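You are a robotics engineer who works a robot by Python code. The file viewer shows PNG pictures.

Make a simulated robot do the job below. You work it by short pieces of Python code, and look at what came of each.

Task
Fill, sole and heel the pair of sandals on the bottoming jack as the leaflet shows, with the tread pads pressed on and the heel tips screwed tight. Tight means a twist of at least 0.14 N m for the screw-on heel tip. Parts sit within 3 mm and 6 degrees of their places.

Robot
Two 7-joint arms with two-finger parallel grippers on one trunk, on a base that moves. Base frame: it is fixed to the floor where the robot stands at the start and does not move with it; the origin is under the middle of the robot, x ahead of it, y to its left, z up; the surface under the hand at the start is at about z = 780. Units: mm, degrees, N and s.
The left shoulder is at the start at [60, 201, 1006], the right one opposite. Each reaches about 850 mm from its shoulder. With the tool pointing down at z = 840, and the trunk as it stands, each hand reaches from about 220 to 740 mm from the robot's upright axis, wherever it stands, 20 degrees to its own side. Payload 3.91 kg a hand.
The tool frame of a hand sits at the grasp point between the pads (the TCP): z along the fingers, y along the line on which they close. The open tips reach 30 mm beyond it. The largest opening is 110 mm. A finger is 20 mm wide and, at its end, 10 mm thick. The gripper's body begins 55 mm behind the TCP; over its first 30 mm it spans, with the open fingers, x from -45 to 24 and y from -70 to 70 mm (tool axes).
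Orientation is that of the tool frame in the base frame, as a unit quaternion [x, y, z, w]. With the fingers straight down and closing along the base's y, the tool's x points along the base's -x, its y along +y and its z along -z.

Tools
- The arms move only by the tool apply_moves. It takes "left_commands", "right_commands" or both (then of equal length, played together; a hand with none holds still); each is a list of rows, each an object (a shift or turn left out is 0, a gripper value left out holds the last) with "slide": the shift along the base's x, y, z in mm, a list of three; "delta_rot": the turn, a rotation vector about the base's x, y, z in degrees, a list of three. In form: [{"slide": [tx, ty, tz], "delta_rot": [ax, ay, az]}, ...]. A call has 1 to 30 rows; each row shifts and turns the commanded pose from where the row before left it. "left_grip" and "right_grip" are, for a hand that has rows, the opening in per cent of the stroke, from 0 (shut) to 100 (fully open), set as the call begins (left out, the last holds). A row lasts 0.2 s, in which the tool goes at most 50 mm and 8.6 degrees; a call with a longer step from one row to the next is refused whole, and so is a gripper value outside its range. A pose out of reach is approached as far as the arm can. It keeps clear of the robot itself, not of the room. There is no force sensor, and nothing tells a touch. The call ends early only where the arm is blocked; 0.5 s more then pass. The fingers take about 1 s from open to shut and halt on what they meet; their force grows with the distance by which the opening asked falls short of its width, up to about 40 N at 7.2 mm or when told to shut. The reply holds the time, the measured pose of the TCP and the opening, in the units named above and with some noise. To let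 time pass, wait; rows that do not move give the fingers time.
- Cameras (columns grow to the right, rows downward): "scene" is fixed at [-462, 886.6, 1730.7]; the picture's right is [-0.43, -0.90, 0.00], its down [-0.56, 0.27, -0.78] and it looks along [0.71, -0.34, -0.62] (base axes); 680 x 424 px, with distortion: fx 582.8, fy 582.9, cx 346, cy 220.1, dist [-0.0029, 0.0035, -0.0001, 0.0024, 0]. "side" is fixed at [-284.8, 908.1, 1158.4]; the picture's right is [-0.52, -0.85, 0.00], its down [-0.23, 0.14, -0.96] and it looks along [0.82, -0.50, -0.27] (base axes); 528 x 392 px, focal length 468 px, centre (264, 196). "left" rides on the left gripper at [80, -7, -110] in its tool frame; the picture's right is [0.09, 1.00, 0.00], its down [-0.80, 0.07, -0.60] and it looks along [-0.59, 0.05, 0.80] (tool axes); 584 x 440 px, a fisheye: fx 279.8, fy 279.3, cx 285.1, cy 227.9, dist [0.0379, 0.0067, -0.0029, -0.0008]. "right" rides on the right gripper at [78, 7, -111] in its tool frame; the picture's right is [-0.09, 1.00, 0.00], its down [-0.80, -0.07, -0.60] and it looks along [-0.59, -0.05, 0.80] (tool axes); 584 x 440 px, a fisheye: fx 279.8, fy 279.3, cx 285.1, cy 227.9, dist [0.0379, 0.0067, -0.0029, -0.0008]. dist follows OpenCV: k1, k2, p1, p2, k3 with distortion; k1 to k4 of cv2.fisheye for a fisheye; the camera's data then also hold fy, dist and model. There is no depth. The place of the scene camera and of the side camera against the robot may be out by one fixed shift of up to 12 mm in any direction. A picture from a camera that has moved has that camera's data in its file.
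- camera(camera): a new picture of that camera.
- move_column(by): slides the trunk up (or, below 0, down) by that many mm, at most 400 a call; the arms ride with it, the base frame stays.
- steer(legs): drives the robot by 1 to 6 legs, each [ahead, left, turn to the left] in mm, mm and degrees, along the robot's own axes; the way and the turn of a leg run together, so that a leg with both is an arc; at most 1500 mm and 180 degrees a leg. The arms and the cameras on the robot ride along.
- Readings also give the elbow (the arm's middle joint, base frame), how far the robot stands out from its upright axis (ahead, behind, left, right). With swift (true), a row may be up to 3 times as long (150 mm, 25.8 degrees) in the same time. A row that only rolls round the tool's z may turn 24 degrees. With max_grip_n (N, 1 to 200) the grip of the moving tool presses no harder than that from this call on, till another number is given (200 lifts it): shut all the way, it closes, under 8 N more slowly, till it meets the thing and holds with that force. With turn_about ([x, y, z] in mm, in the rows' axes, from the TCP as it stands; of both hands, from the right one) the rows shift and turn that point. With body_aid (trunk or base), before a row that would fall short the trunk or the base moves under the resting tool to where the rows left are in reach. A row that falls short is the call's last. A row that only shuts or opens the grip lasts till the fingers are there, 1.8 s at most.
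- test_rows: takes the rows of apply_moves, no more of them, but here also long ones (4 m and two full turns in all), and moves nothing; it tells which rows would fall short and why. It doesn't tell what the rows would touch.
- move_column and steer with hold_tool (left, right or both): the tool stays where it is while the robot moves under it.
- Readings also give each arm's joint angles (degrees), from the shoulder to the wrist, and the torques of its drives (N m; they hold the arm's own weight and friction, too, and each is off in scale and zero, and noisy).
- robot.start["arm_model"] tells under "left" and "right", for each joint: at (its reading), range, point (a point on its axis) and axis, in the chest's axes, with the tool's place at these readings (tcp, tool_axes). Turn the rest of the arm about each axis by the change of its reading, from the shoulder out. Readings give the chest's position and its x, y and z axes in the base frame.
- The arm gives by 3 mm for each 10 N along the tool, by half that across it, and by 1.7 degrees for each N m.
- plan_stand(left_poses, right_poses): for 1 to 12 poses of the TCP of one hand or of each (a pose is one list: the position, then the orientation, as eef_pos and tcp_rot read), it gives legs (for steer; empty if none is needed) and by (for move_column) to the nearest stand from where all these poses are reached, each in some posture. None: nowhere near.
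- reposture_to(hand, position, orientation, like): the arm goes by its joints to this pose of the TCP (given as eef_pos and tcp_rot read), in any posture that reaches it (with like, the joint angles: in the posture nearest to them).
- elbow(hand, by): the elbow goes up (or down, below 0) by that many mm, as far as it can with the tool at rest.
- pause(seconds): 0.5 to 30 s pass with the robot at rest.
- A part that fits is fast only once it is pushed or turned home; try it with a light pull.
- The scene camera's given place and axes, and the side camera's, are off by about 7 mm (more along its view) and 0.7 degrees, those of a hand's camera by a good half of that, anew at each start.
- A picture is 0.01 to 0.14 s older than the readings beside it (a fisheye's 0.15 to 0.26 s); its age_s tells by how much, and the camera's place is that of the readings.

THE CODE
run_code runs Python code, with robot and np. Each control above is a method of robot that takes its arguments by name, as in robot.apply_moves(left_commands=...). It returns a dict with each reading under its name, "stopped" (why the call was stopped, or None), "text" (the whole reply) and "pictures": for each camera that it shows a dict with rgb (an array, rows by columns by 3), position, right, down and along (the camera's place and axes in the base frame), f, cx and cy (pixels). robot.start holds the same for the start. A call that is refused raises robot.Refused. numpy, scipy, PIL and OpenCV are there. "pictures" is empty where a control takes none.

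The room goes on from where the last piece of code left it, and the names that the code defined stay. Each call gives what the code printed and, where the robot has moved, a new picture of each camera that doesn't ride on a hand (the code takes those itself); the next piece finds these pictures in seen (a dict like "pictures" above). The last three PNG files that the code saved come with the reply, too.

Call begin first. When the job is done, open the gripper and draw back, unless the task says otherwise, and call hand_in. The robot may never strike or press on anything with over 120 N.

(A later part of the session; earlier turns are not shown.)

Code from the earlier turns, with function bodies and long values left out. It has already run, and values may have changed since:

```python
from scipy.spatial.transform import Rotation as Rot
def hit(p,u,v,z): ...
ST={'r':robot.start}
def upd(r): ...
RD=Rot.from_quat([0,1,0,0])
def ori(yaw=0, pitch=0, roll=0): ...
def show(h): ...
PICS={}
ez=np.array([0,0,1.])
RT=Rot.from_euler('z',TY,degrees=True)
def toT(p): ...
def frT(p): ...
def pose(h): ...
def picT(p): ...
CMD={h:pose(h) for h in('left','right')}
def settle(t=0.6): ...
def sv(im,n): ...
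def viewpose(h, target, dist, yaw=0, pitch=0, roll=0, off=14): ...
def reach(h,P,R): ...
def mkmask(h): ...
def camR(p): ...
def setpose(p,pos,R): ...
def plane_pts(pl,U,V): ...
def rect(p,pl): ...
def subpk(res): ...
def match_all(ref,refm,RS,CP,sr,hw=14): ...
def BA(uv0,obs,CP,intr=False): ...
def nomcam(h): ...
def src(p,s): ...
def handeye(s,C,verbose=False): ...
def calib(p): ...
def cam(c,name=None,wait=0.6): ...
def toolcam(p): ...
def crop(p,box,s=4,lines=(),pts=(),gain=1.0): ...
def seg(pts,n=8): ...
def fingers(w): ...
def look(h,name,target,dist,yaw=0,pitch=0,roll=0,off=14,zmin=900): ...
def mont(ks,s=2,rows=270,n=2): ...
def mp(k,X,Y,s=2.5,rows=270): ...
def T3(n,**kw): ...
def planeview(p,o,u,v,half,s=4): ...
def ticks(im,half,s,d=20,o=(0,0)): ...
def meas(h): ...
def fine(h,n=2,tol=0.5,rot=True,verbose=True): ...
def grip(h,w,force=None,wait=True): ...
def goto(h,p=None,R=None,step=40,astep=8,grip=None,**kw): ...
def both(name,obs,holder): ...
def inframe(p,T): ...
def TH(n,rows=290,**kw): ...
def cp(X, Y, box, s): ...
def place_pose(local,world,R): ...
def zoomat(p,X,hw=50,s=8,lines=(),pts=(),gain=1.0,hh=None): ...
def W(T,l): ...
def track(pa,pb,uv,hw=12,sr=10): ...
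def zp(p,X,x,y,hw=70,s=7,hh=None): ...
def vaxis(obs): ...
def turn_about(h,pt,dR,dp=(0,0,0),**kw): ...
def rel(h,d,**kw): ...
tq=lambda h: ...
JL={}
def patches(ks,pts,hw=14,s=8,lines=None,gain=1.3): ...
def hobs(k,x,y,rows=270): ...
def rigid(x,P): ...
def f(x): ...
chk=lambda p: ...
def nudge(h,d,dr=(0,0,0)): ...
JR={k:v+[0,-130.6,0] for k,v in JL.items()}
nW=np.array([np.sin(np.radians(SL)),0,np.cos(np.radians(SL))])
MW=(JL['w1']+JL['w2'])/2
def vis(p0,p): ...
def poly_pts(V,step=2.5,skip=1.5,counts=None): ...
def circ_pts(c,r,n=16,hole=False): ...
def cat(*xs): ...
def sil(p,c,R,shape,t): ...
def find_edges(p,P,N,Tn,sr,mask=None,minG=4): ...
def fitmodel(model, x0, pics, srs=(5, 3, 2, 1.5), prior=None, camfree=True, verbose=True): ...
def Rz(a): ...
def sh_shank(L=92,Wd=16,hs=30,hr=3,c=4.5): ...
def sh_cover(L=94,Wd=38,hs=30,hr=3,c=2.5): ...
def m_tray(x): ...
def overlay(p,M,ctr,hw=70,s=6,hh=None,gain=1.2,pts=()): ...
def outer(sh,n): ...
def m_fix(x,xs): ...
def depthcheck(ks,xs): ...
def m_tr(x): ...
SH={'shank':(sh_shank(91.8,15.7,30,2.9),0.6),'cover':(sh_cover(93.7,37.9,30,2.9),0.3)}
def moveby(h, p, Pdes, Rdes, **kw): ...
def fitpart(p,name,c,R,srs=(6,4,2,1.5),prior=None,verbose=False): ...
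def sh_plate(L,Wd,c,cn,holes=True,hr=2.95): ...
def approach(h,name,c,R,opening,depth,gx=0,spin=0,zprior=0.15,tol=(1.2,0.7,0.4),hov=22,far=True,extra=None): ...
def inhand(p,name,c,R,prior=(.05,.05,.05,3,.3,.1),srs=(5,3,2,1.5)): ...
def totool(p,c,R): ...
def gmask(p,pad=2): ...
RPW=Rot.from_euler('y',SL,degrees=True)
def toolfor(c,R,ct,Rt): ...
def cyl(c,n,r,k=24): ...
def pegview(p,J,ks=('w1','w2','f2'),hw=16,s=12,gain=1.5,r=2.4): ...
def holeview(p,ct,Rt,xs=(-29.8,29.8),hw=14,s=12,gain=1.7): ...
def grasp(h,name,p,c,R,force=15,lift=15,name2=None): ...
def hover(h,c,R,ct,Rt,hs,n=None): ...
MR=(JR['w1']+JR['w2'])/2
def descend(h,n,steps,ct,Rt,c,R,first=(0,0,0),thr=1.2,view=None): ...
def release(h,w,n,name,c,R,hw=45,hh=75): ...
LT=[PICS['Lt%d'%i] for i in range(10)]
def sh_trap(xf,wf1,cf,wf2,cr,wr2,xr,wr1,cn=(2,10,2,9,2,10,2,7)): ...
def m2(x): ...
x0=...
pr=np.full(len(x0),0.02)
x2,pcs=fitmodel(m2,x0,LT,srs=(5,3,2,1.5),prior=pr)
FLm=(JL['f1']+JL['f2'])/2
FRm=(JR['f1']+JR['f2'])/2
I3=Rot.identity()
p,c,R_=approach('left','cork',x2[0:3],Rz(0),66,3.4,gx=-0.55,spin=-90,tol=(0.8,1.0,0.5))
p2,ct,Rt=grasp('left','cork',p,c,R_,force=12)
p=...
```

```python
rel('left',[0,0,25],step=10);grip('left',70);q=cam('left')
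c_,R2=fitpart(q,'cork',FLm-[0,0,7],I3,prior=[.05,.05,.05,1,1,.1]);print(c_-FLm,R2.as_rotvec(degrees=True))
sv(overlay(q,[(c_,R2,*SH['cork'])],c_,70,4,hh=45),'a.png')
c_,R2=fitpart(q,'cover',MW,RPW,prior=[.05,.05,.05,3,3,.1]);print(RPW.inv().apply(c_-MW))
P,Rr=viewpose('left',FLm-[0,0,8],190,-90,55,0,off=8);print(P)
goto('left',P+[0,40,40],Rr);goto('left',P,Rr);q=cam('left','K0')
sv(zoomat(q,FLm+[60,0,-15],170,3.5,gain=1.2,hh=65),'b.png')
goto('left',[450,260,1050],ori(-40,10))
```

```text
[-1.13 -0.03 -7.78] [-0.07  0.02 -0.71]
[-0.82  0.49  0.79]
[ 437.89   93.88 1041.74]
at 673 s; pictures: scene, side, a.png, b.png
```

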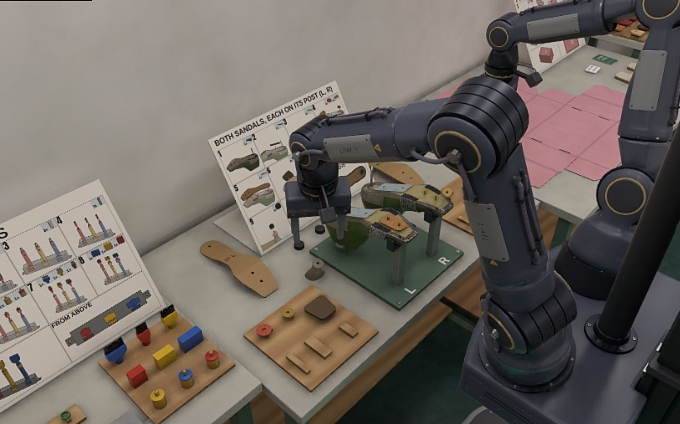

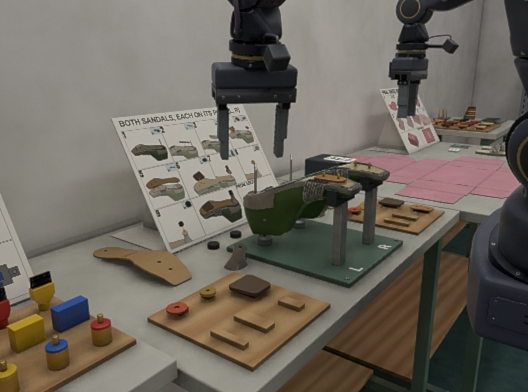

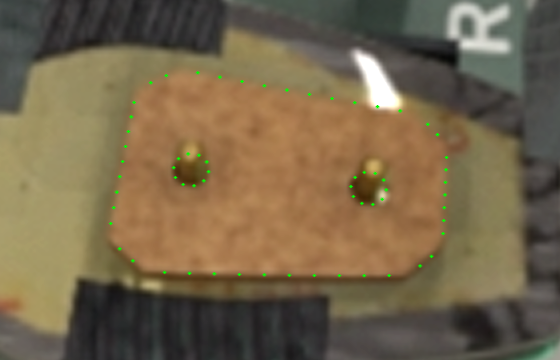

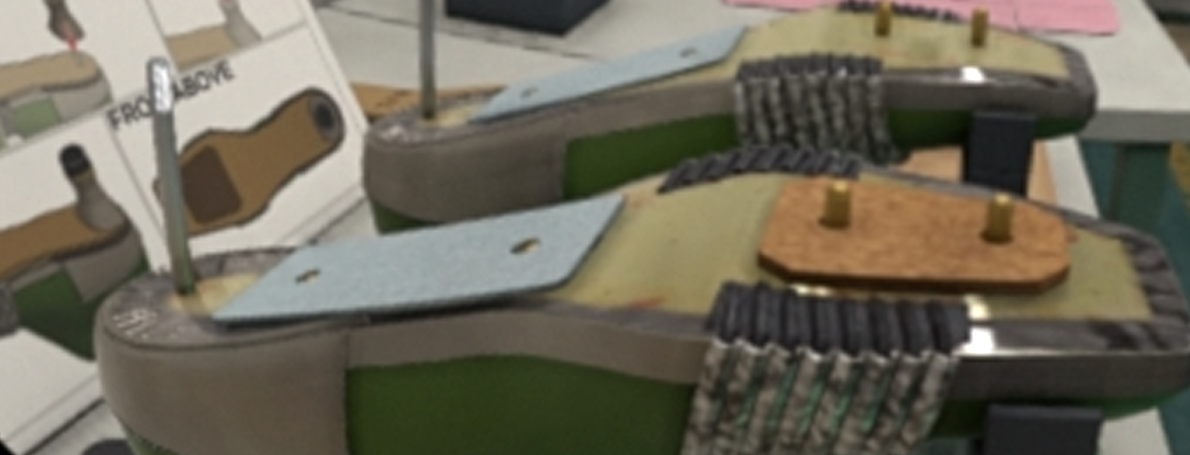

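```python
def held(h,w0):
    w=ST['r'][h+'_gripper_width']
    if abs(w-w0)>1.5: raise RuntimeError('grip changed %s -> %s'%(w0,w))
def hover(h,c,R,ct,Rt,hs,n=None):
    n=R.apply([0,0,1.]) if n is None else n
    held(h,ST['w0'])
    for i,hh in enumerate(hs):
        Pd,Rd=toolfor(c+n*hh,R,ct,Rt)
        if i==0: goto(h,Pd,Rd,step=15)
        else: moveby(h,p,Pd,Rd,step=8)
        p=cam(h);held(h,ST['w0'])
    print('hover',R.inv().apply(W(p['T'],ct)-c),(R.inv()*p['T'][1]*Rt).as_rotvec(degrees=True));return p
def carry(h,P,R=None): goto(h,P,R,step=22,astep=5);held(h,ST['w0'])
c0=(hit(*mp('Rt0',933,1118),800.4)+hit(*mp('Rt0',942,1199),800.4))/2;print(c0)
goto('right',[410,-340,960],ori(90,0))
p,c,R_=approach('right','cork',c0,Rz(0),66,4.0,gx=-0.55,spin=90,tol=(0.8,1.0,0.5))
show('right')
p2,ct,Rt=grasp('right','cork',p,c,R_,force=22);ST['w0']=p2['w']
if p2['w']>50:
    carry('right',[400,-340,1010]);carry('right',[431,-70,1010])
    p=hover('right',FRm,I3,ct,Rt,[16,9,5]);sv(holeview(p,ct,Rt,(-15,15)),'a.png');sv(pegview(p,JR,('f1','f2'),hw=14,r=1.8),'b.png')
```

```text
[ 395.15 -359.32  800.4 ]
0 part [ 392.79 -358.66  800.55] [-0.    0.    0.24] err [ 1.55 -2.43 23.18] bias 0.01 
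1 part [ 393.08 -358.92  800.47] [0.   0.   0.24] err [-0.17  0.2   6.69] bias -0.02 
2 part [ 392.88 -359.71  800.59] [ 0.    0.   -0.01] err [-0.2  -0.38 -0.72] bias 0.03 
3 part [ 393.42 -359.69  800.77] [0.   0.   0.35] err [-0.02  0.24 -0.47] bias 0.03 
right p [ 392.54 -358.91  826.2 ] err [ 0.21  0.8  -0.39] [ 0.06 -0.09  0.01] w 66.2 q [23.3, 35.8, -4.2, 111.1, -33.9, 28.1, -87.0]
width 54.6 54.6 before [ 0.33 -0.51 25.53] in hand [ 0.53 -0.23 25.71] [ 0.   -0.02 -0.1 ] bias -0.02
hover [ 0.68 -0.23  7.19] [-0.42  0.14 -0.1 ]
at 694 s; pictures: scene, side, a.png, b.png
```

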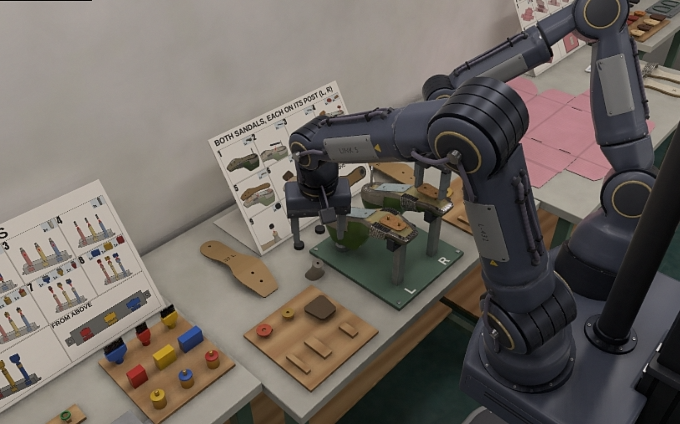

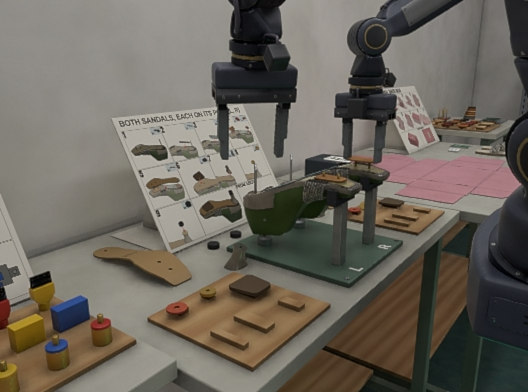

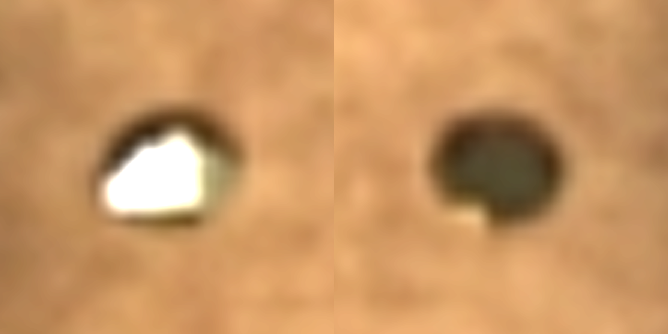

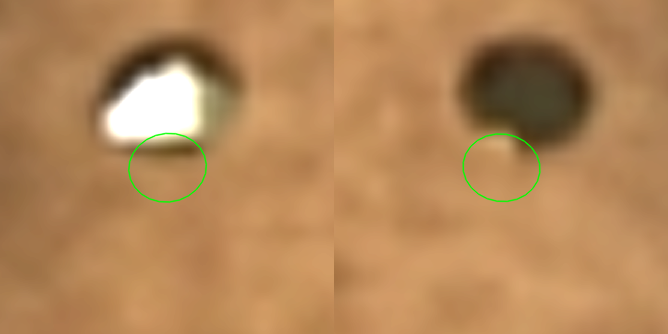

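```python
rel('right',[-0.9,0.2,-2.8],step=3);p=cam('right');print(W(p['T'],ct)-FRm,p['w'])
sv(np.vstack([holeview(p,ct,Rt,(-15,15),hw=12),pegview(p,JR,('f1','f2'),hw=12,r=1.8)]),'a.png')
```

```text
[-0.39  0.06  2.55] 54.6
at 695 s; pictures: scene, side, a.png
```

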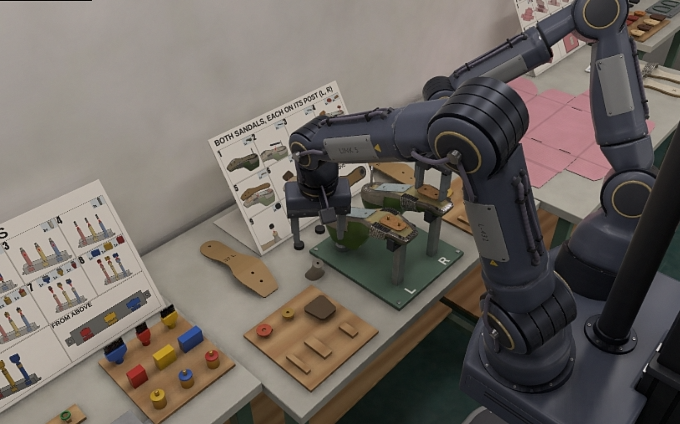

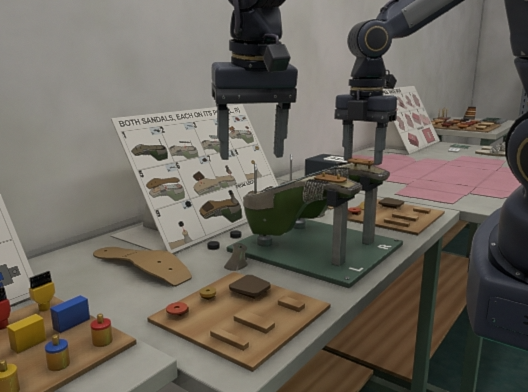

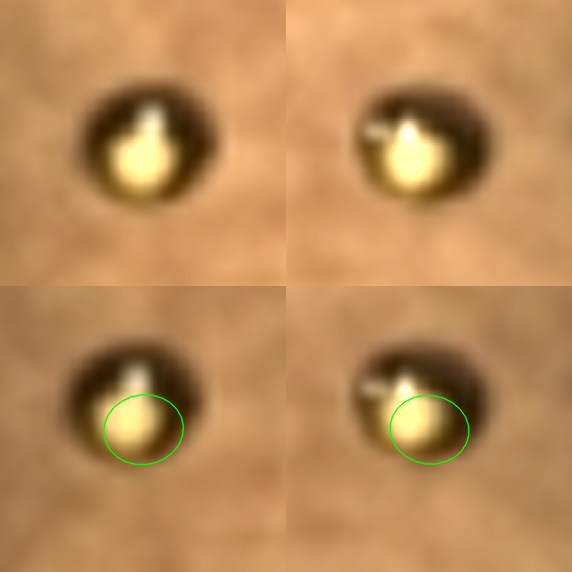

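```python
p,ims=descend('right',ez,[2.5,3,2,1.5,1.2],ct,Rt,FRm,I3,[-0.3,0,0],view=lambda p:holeview(p,ct,Rt,(-15,15),hw=10,s=8))
sv(np.hstack(ims),'a.png')
```

```text
[-1.03  0.13  0.18] [-0.52 -0.12 -0.35 -0.2   0.07  0.  ] 54.6
[-1.9   0.22 -1.86] [-0.12 -0.02 -0.16  0.46  0.25  0.22] 54.6
[-2.43  0.37 -4.64] [-0.35 -0.07 -0.14 -0.35  0.    0.08] 54.6
[-1.91  0.66 -5.89] [-0.37  0.02 -0.28 -0.11  0.04  0.05] 54.6
[-2.02  0.74 -6.31] [-0.22  0.22 -0.68  0.55 -0.04 -0.03] 54.6
at 701 s; pictures: scene, side, a.png
```

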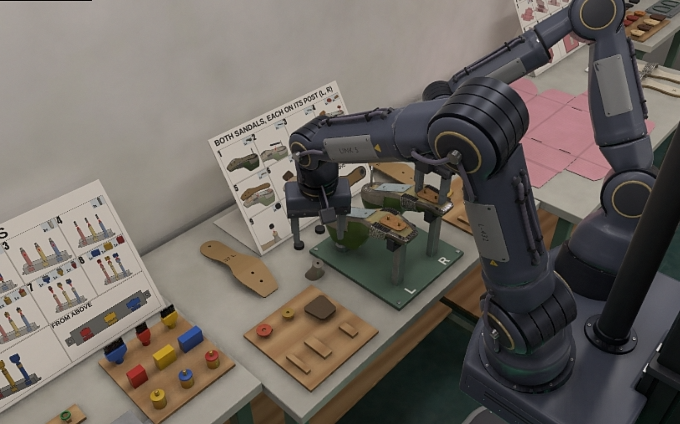

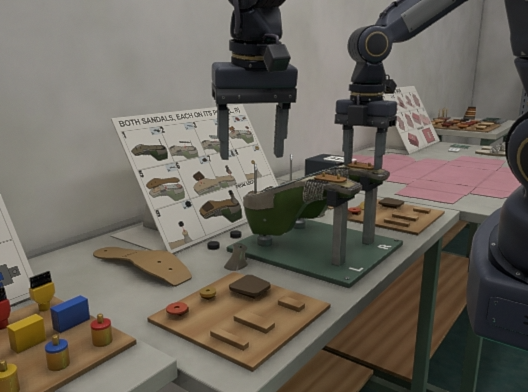

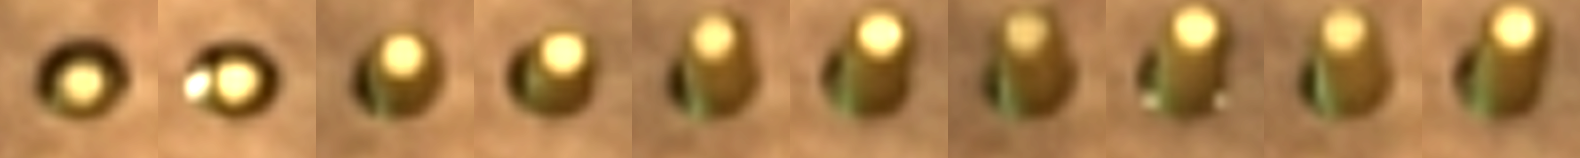

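```python
release('right',63,ez,'cork',FRm-[0,0,7.5],I3,hw=70,hh=45)
rel('right',[0,0,30]);goto('right',[470,-260,1040],ori(30,0))
DISC={}
for nm,sh_,c0,pics in(('redL','red',x2[27:30],LT),('yelL','yel',x2[33:36],LT),('redR','red',hit(*mp('Rt0',587,838),800.2),[PICS[k] for k in('Rt0','Rt1','Rt2','Rt3','Rh0','Rs3')])):
    DISC[nm]=fitpart(pics,sh_,c0,I3,prior=[.05,.05,.05,.05,.05,3],verbose=True);print(nm,DISC[nm][0],DISC[nm][1].as_rotvec(degrees=True))
print(T3('yelR',Rt0=(717,840),Rh0=(1139,477),P3=(812,271),P5=(1320,389)))
look('right','Rt4',[515,-255,798],200,0,5,0,off=10,zmin=860)
look('right','Rt5',[515,-255,798],200,0,45,0,off=6,zmin=860)
look('right','Rt6',[515,-255,798],200,80,20,0,off=6,zmin=860)
sv(np.hstack([zoomat(PICS[k],[515,-255,798],70,3.5,gain=1.2)[:488,:488] for k in('Rt4','Rt5','Rt6')]),'a.png')
sv(np.hstack([zoomat(PICS[k],[517,330,798],70,3.5,gain=1.2)[:488,:488] for k in('Lt1','Lt7','Lt9')]),'c.png')
```

```text
placed [-1.23  0.77  0.32] [ 0.01 -0.01 -0.6 ]
edges 427 med res 0.14
redL [517.53 362.85 800.23] [ 0.01 -0.    0.  ]
edges 438 med res 0.083
yelL [515.36 297.98 801.49] [ 0.29 -0.07 -0.  ]
edges 257 med res 0.122
redR [ 524.16 -243.09  800.98] [ 0.35 -0.59 -0.  ]
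yelR [ 519.51 -292.57  799.87] [[-0.2, -0.4], [0.4, 0.1], [0.0, 0.2], [-0.0, 0.0]]
[ 519.51 -292.57  799.87]
at 715 s; pictures: scene, side, b.png, a.png, c.png
```

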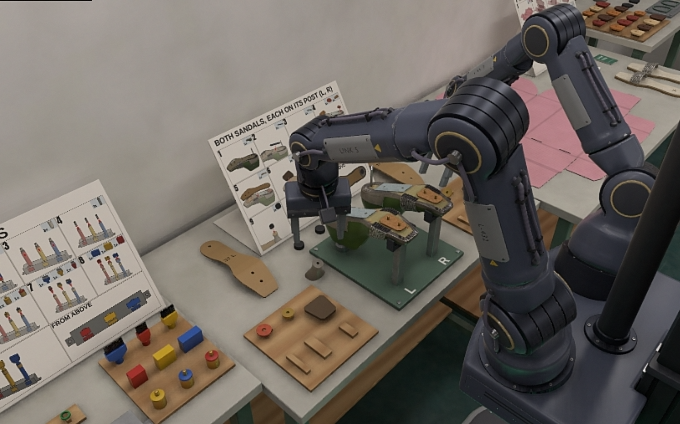

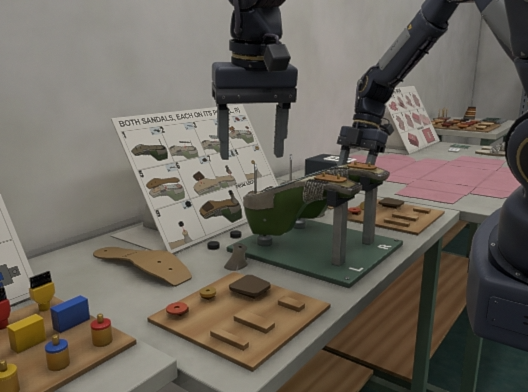

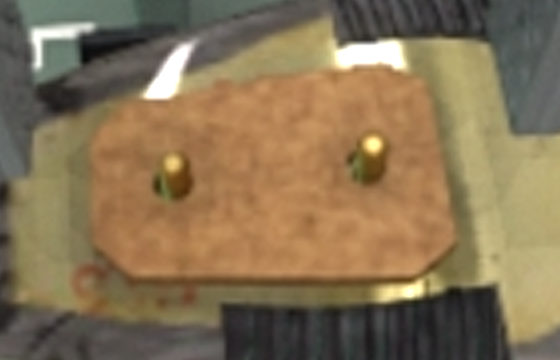

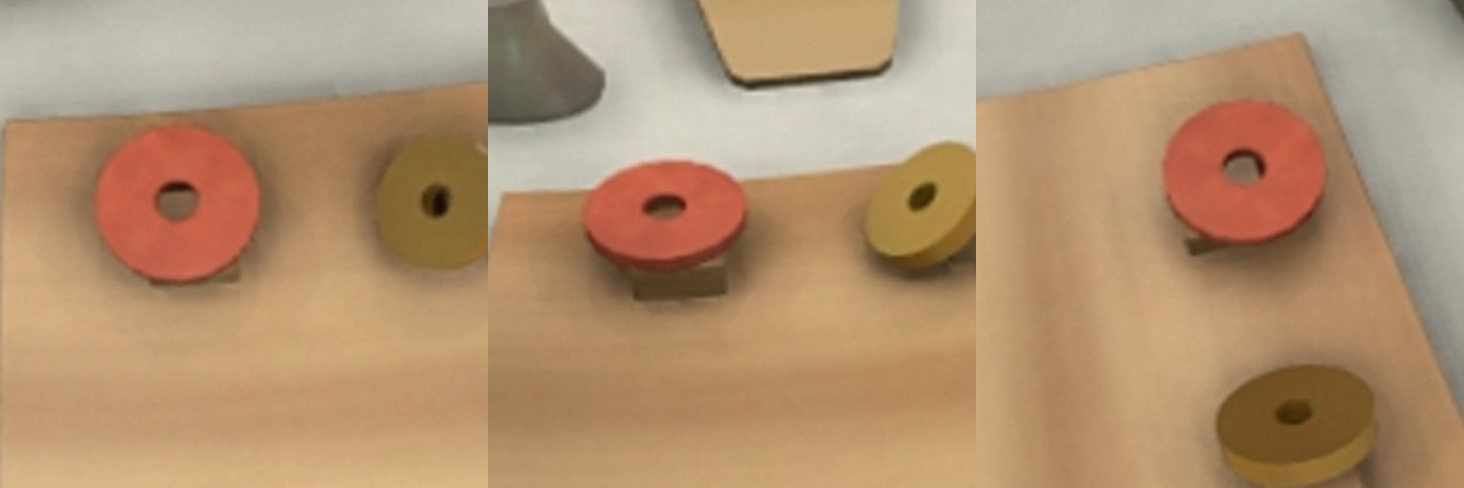

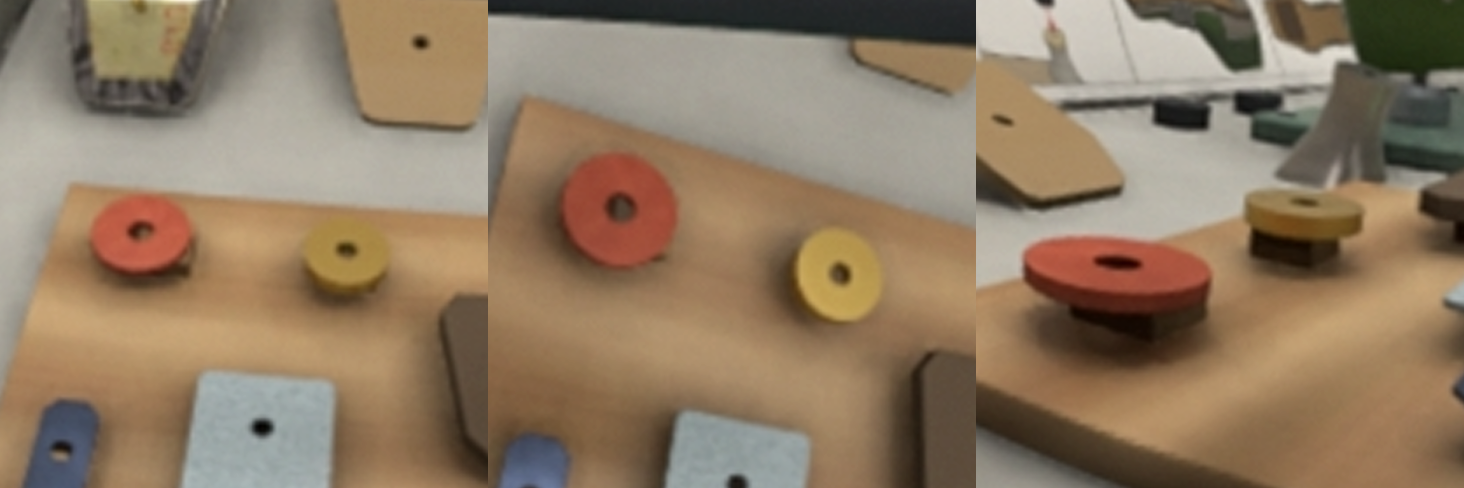

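```python
goto('right',[470,-280,1040],ori(0,0))
def fitpart(p,name,c,R,srs=(6,4,2,1.5),prior=None,verbose=False):
    sh,t_=SH[name];c=np.array(c,float)
    def pose_(x): return c+R.apply(x[:3]),R*Rot.from_rotvec(x[3:6],degrees=True)
    pr=np.r_[[0.05,0.05,0.05,30,30,0.05] if prior is None else prior,1.5]
    if name in('red','yel','tip'): pr[5]=10;pr[6]=8
    x,_=fitmodel(lambda x:[(*pose_(x),(sh[0]+sh[1]*x[6],sh[1]),t_)],np.zeros(7),[p] if isinstance(p,dict) else p,srs=srs,prior=pr,camfree=not isinstance(p,dict),verbose=verbose)
    ST['bias']=x[6]
    return pose_(x)
goto('left',[500,350,960],ori(-90,0))
p,c,R_=approach('left','red',DISC['redL'][0],I3,43,4.6,spin=-90,zprior=0.8,tol=(0.8,1.0,0.6))
p2,ct,Rt=grasp('left','red',p,c,R_,force=20);ST['w0']=p2['w']
sv(overlay(toolcam(p2),[(ct,Rt,*SH['red'])],ct,45,5),'b.png')
Rt0=Rt*Rz(-90)   # the disc is round: re-label its axes so the hand is square to the shoe
if p2['w']>28:
    carry('left',[520,330,1020],ori(-45,0));carry('left',[600,60,1020],ori(0,0))
    Rt=Rt0; print((Rt*RD.inv()).as_rotvec(degrees=True))
    p=hover('left',JL['rod'],I3,ct,Rt,[30,12,6]);sv(np.hstack([holeview(p,ct,Rt,(0,),hw=16),pegview(p,JL,('rod',),r=2.5)]),'a.png')
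```

```text
0 part [517.66 362.74 800.41] [-0. -0. -0.] err [ 0.26 -0.94 19.39] bias -0.12 
1 part [517.75 363.27 800.65] [-0. -0. -0.] err [-0.31 -0.59  7.53] bias -0.14 
2 part [518.04 363.12 800.95] [-0. -0. -0.] err [1.07 0.18 0.18] bias -0.13 
3 part [517.11 363.53 801.41] [-0. -0. -0.] err [-0.12 -0.36  0.22] bias -0.11 
width 30.9 30.9 before [ 0.43  0.07 25.62] in hand [-0.06  0.16 25.71] [-0.  0.  0.] bias -0.18
[ 0.11  0.17 -0.32]
hover [0.61 0.04 5.01] [ 0.07 -0.11  0.08]
at 740 s; pictures: scene, side, b.png, a.png
```

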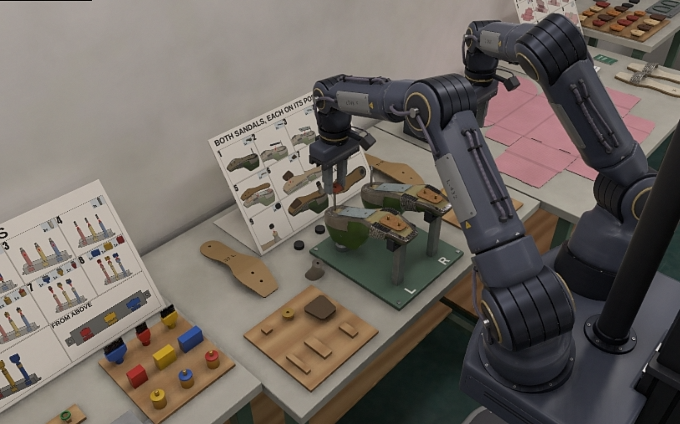

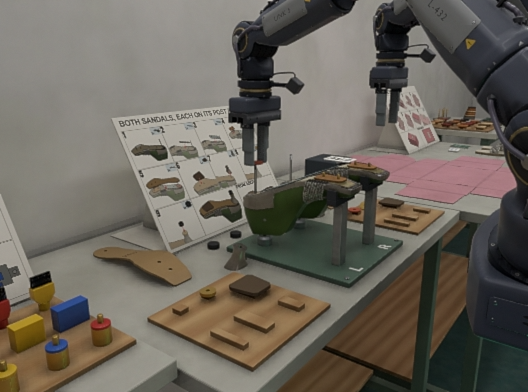

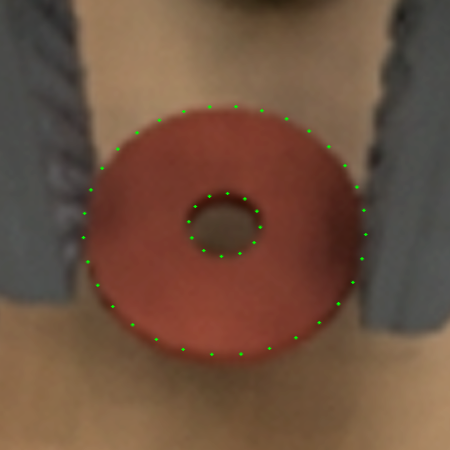

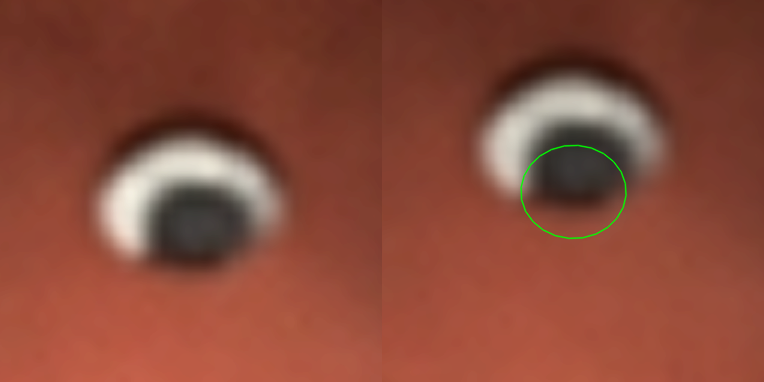

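```python
p,ims=descend('left',ez,[3,3,4],ct,Rt,JL['rod'],I3,[-0.5,-0.3,0],view=lambda p:holeview(p,ct,Rt,(0,),hw=16,s=8))
RS_=Rot.from_euler('y',17,degrees=True);nS=RS_.apply(ez)
cnow=W(p['T'],ct)
if cnow[2]<JL['rod'][2]-3:
    tgt=np.array([JL['rodb'][0]+0.4,cnow[1],915.]);moveby('left',p,*toolfor(tgt,RS_,ct,Rt),step=6,astep=3);p=cam('left');held('left',ST['w0'])
    print(W(p['T'],ct)-tgt,tq('left'));ims.append(holeview(p,ct,Rt,(0,),hw=16,s=8))
    tgt[2]=905;moveby('left',p,*toolfor(tgt,RS_,ct,Rt),step=4);p=cam('left')
    p,im2=descend('left',ez,[1.5,1.5,1.5,1.2,1.2],ct,Rt,JL['rodb'],I3,thr=0.9,view=lambda p:holeview(p,ct,Rt,(0,),hw=16,s=8));ims+=im2[-2:]
sv(np.hstack(ims),'a.png')
```

```text
[0.01 1.26 1.71] [-0.2   0.02 -0.27  0.09  0.   -0.06] 30.9
[-0.69 -0.39 -1.43] [ 0.01 -0.08 -0.12 -0.03  0.01 -0.02] 30.9
[-0.11  0.86 -4.63] [-0.07  0.01 -0.1   0.11  0.   -0.06] 30.9
[-0.59 -0.76  0.41] [ -7.84 -19.63  -0.74  -5.19   0.27   0.65  -0.03]
[1.37 1.55 5.91] [ 0.05  0.2   0.05 -0.23  0.04 -0.03] 30.9
[1.14 1.17 5.64] [ 0.62  0.62 -0.18  0.01 -0.2   0.06] 30.9
[1.16 0.96 5.55] [ 0.72  2.58  0.14  0.79 -0.1  -0.32] 30.9
at 751 s; pictures: scene, side, a.png
```

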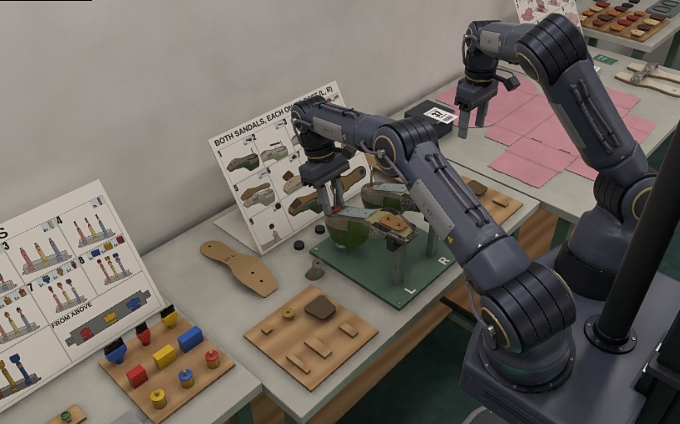

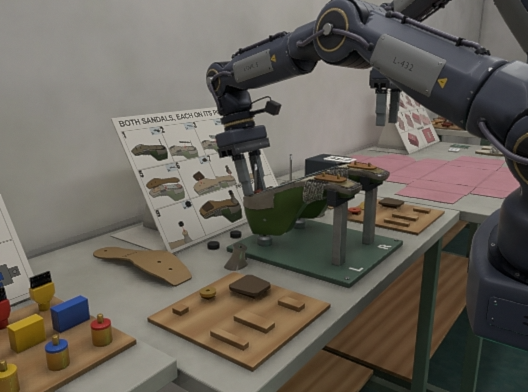

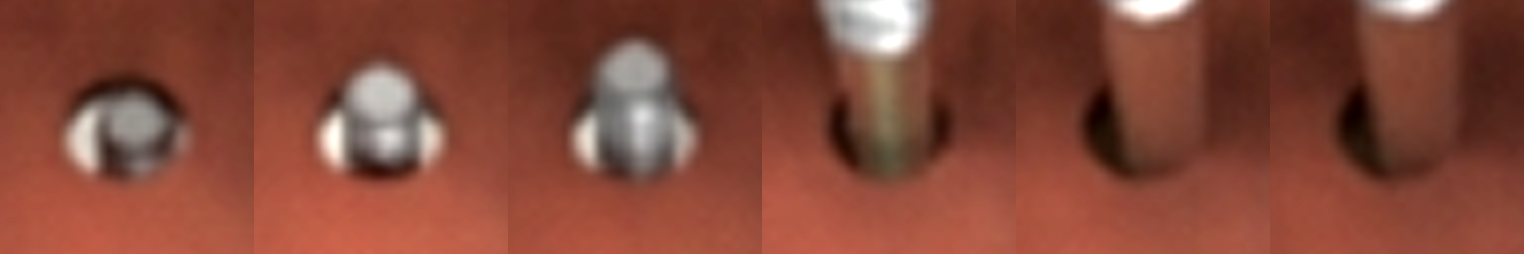

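```python
rel('left',[0,0,1.5]);grip('left',41);rel('left',[0,0,8],step=4);rel('left',[0,0,25],step=10);q=cam('left')
c_,R2=fitpart(q,'red',JL['rodb']+[0.5,0,3.2],RS_,prior=[.05,.05,.3,.3,.1,3]);print(c_-JL['rodb'],R2.as_rotvec(degrees=True))
sv(overlay(q,[(c_,R2,*SH['red'])],c_,45,4),'b.png')
goto('left',[590,62,1020],ori(0,-5),step=20);goto('left',[450,300,1060],ori(0,0))
p,c,R_=approach('right','red',DISC['redR'][0]-[0,0,0.5],I3,41,4.3,spin=0,zprior=0.8,tol=(1.0,0.8,0.6))
p2,ct,Rt=grasp('right','red',p,c,R_,force=20);ST['w0']=p2['w']
if p2['w']>28:
    carry('right',[530,-240,1020]);carry('right',[600,-70,1020],ori(0,0))
    p=hover('right',JR['rod'],I3,ct,Rt,[30,12,6]);sv(np.hstack([holeview(p,ct,Rt,(0,),hw=16),pegview(p,JR,('rod',),r=2.5)]),'a.png')
```

```text
[2.08 0.39 7.19] [-0.35 16.66  0.05]
0 part [ 523.44 -242.91  800.51] [-0. -0. -0.] err [-0.56  0.99 22.14] bias -0.06 
1 part [ 523.63 -242.58  801.45] [-0. -0. -0.] err [ 0.42 -0.47  7.46] bias -0.10 
2 part [ 523.8  -242.17  801.5 ] [-0. -0. -0.] err [ 0.31  0.17 -0.3 ] bias -0.15 
width 30.7 30.7 before [ 0.32 -0.15 25.4 ] in hand [ 0.04  0.33 24.81] [-0.01 -0.    0.  ] bias -0.25
hover [0.52 0.41 5.42] [ 0.05 -0.11  0.  ]
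at 775 s; pictures: scene, side, b.png, a.png
```

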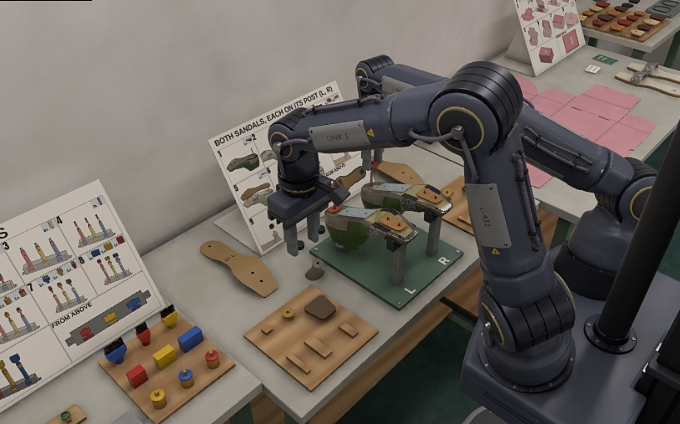

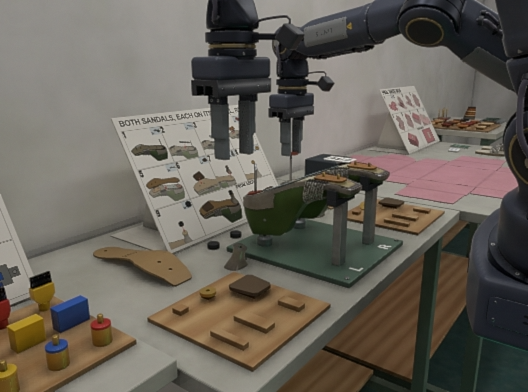

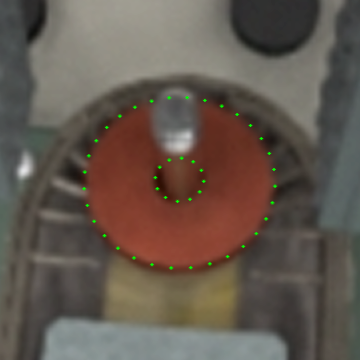

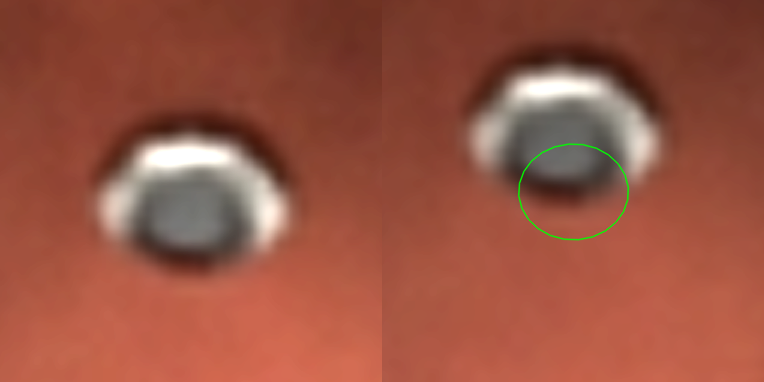

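```python
p,ims=descend('right',ez,[3,3,4],ct,Rt,JR['rod'],I3,[0,0,0],view=lambda p:holeview(p,ct,Rt,(0,),hw=16,s=8))
cnow=W(p['T'],ct)
if cnow[2]<JR['rod'][2]-3:
    tgt=np.array([JR['rodb'][0]+0.3,-69.8,915.]);moveby('right',p,*toolfor(tgt,RS_,ct,Rt),step=6,astep=3);p=cam('right');held('right',ST['w0'])
    print(W(p['T'],ct)-tgt,tq('right'));ims.append(holeview(p,ct,Rt,(0,),hw=16,s=8))
    tgt[2]=906;moveby('right',p,*toolfor(tgt,RS_,ct,Rt),step=4);p=cam('right')
    p,im2=descend('right',ez,[1.5,1.5,1.5,1.2,1.2],ct,Rt,JR['rodb'],I3,thr=0.8,view=lambda p:holeview(p,ct,Rt,(0,),hw=16,s=8));ims+=im2[-1:]
    rel('right',[0,0,1.0]);grip('right',41);rel('right',[0,0,8],step=4);rel('right',[0,0,25],step=10)
    goto('right',[590,-72,1020],ori(0,-5),step=20)
    P,Rr=viewpose('right',[570,-70,915],190,85,60,0,off=8);print(P)
    goto('right',P+[0,-40,50],Rr);goto('right',P,Rr);q=cam('right','K1')
    sv(zoomat(q,[540,-70,935],160,4,gain=1.2,hh=70),'b.png')
    goto('right',P+[0,-60,50],Rr);goto('right',[500,-280,1040],ori(0,0))
sv(np.hstack(ims),'a.png')
```

```text
[0.36 0.4  2.18] [-0.13 -0.07 -0.17  0.15 -0.04 -0.02] 30.7
[ 1.07  0.89 -0.55] [-0.19 -0.14 -0.13 -0.09  0.02  0.01] 30.7
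[-0.21  0.53 -4.82] [-0.16 -0.21 -0.15  0.06 -0.02 -0.02] 30.7
[ 1.27 -0.3   3.48] [ -7.13 -18.65  -3.12   1.77  -0.04  -0.34   0.  ]
[ 0.3   0.63 13.16] [-0.16 -0.67  0.1   0.03  0.03  0.11] 30.7
[-0.3   0.96 12.53] [ 0.25  0.1   0.1  -0.1  -0.03  0.25] 30.7
[-0.4   0.28 12.3 ] [ 0.39  0.76  0.26  0.27 -0.17 -0.19] 30.7
[ 0.42  1.   10.52] [ 0.28 -0.08  0.15  0.16  0.04  0.18] 30.7
[1.07 1.48 8.08] [ 0.25 -0.07 -0.04  0.21  0.02  0.22] 30.7
[ 573.4  -111.49  998.23]
at 803 s; pictures: scene, side, b.png, a.png
```

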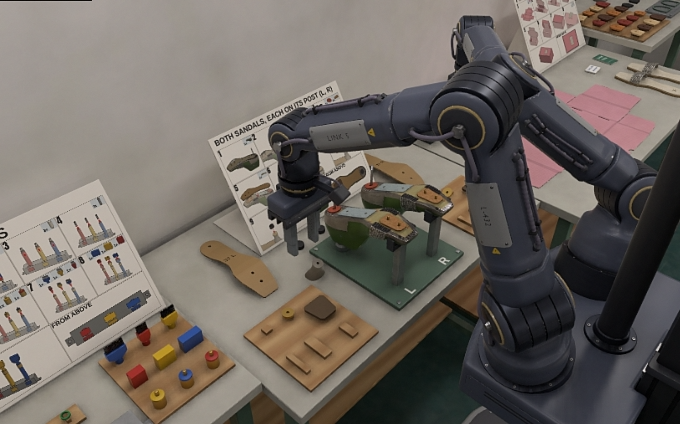

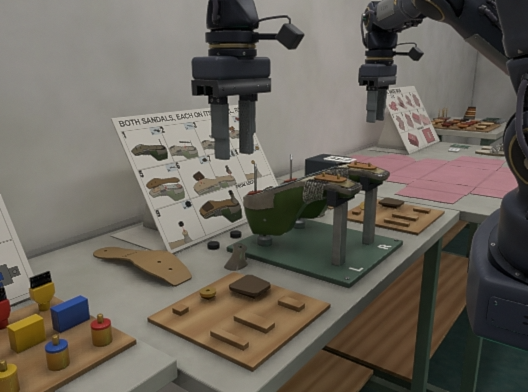

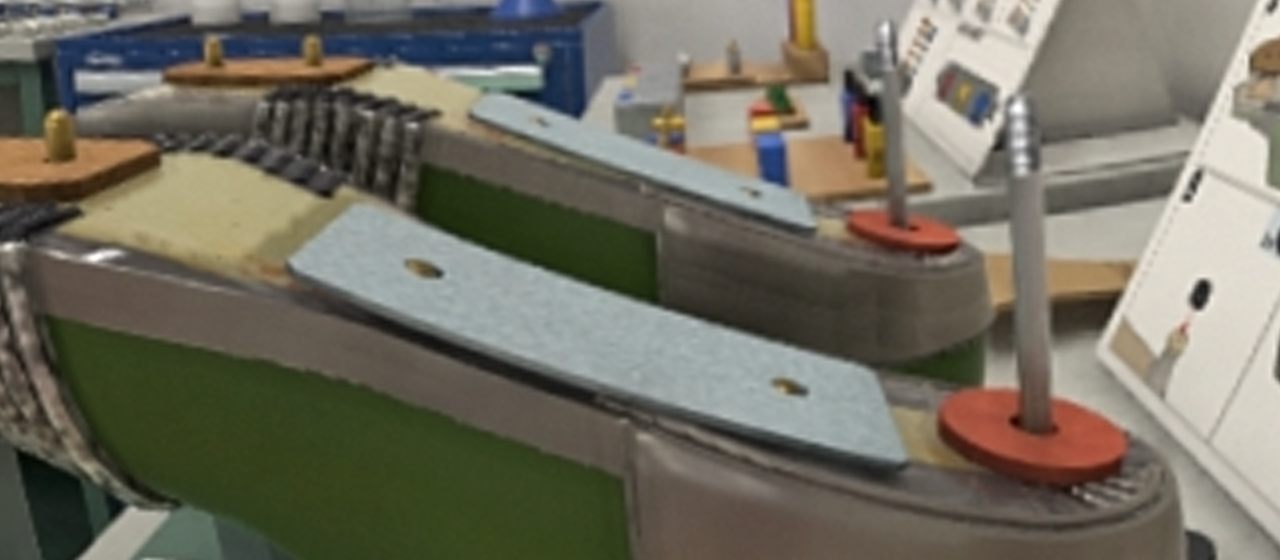

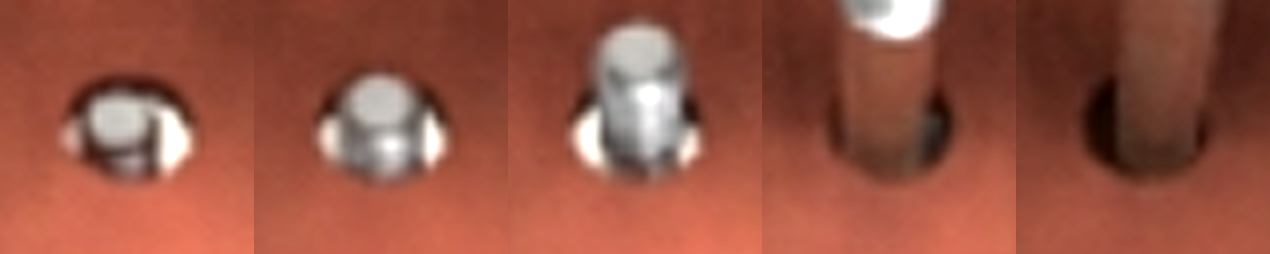

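```python
show('right');print(toT(ST['r']['right_elbow']))
def home(h,P=None,R=None,like=None):
    s=1 if h=='left' else -1
    P=[450,s*290,1060] if P is None else P;R=ori(0,0) if R is None else R
    upd(robot.reposture_to(hand=h,position=frT(P).tolist(),orientation=(RT*R).as_quat().tolist(),like=like or ([15,15,5,100,-15,68,0] if h=='left' else [-1,13,-5,99,-20,67,3])))
    settle();CMD[h]=pose(h);print(h,ST['r'][h+'_joint angles'],toT(ST['r'][h+'_elbow']))
goto('right',[450,-290,1100],ori(0,0));home('right',[450,-290,1100])
for h,s,pre,b in(('left',1,'SL',272),('right',-1,'SR',-281)):
    grip(h,110)
    for i,(y,pt,d,off,a) in enumerate([(0,14,230,10,720),(0,38,230,8,720),(s*28,25,235,10,715),(-s*40,28,235,10,725)]):
        look(h,pre+str(i),[a,b,795],d,y,pt,0,off=off,zmin=870)
    goto(h,[520,b,1020],ori(0,0))
sv(np.vstack([np.hstack([zoomat(PICS[pre+str(i)],[712,b,797],110,1.8,hh=135)[:484,:394] for i in range(4) if pre+str(i) in PICS]) for pre,b in(('SL',272),('SR',-281))]),'a.png')
```

```text
right p [ 498.53 -278.37 1048.4 ] err [-1.47  1.63  8.4 ] [-0.62 -0.81  0.41] w 40.7 q [-43.5, 66.9, -100.9, 86.7, -125.9, -85.3, 130.9]
[ 285.42  -42.45 1274.5 ]
right [-3.1, 14.6, -5.1, 90.4, -19.4, 75.0, 3.0] [ 146.28 -303.14 1382.2 ]
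at 835 s; pictures: scene, side, a.png
```

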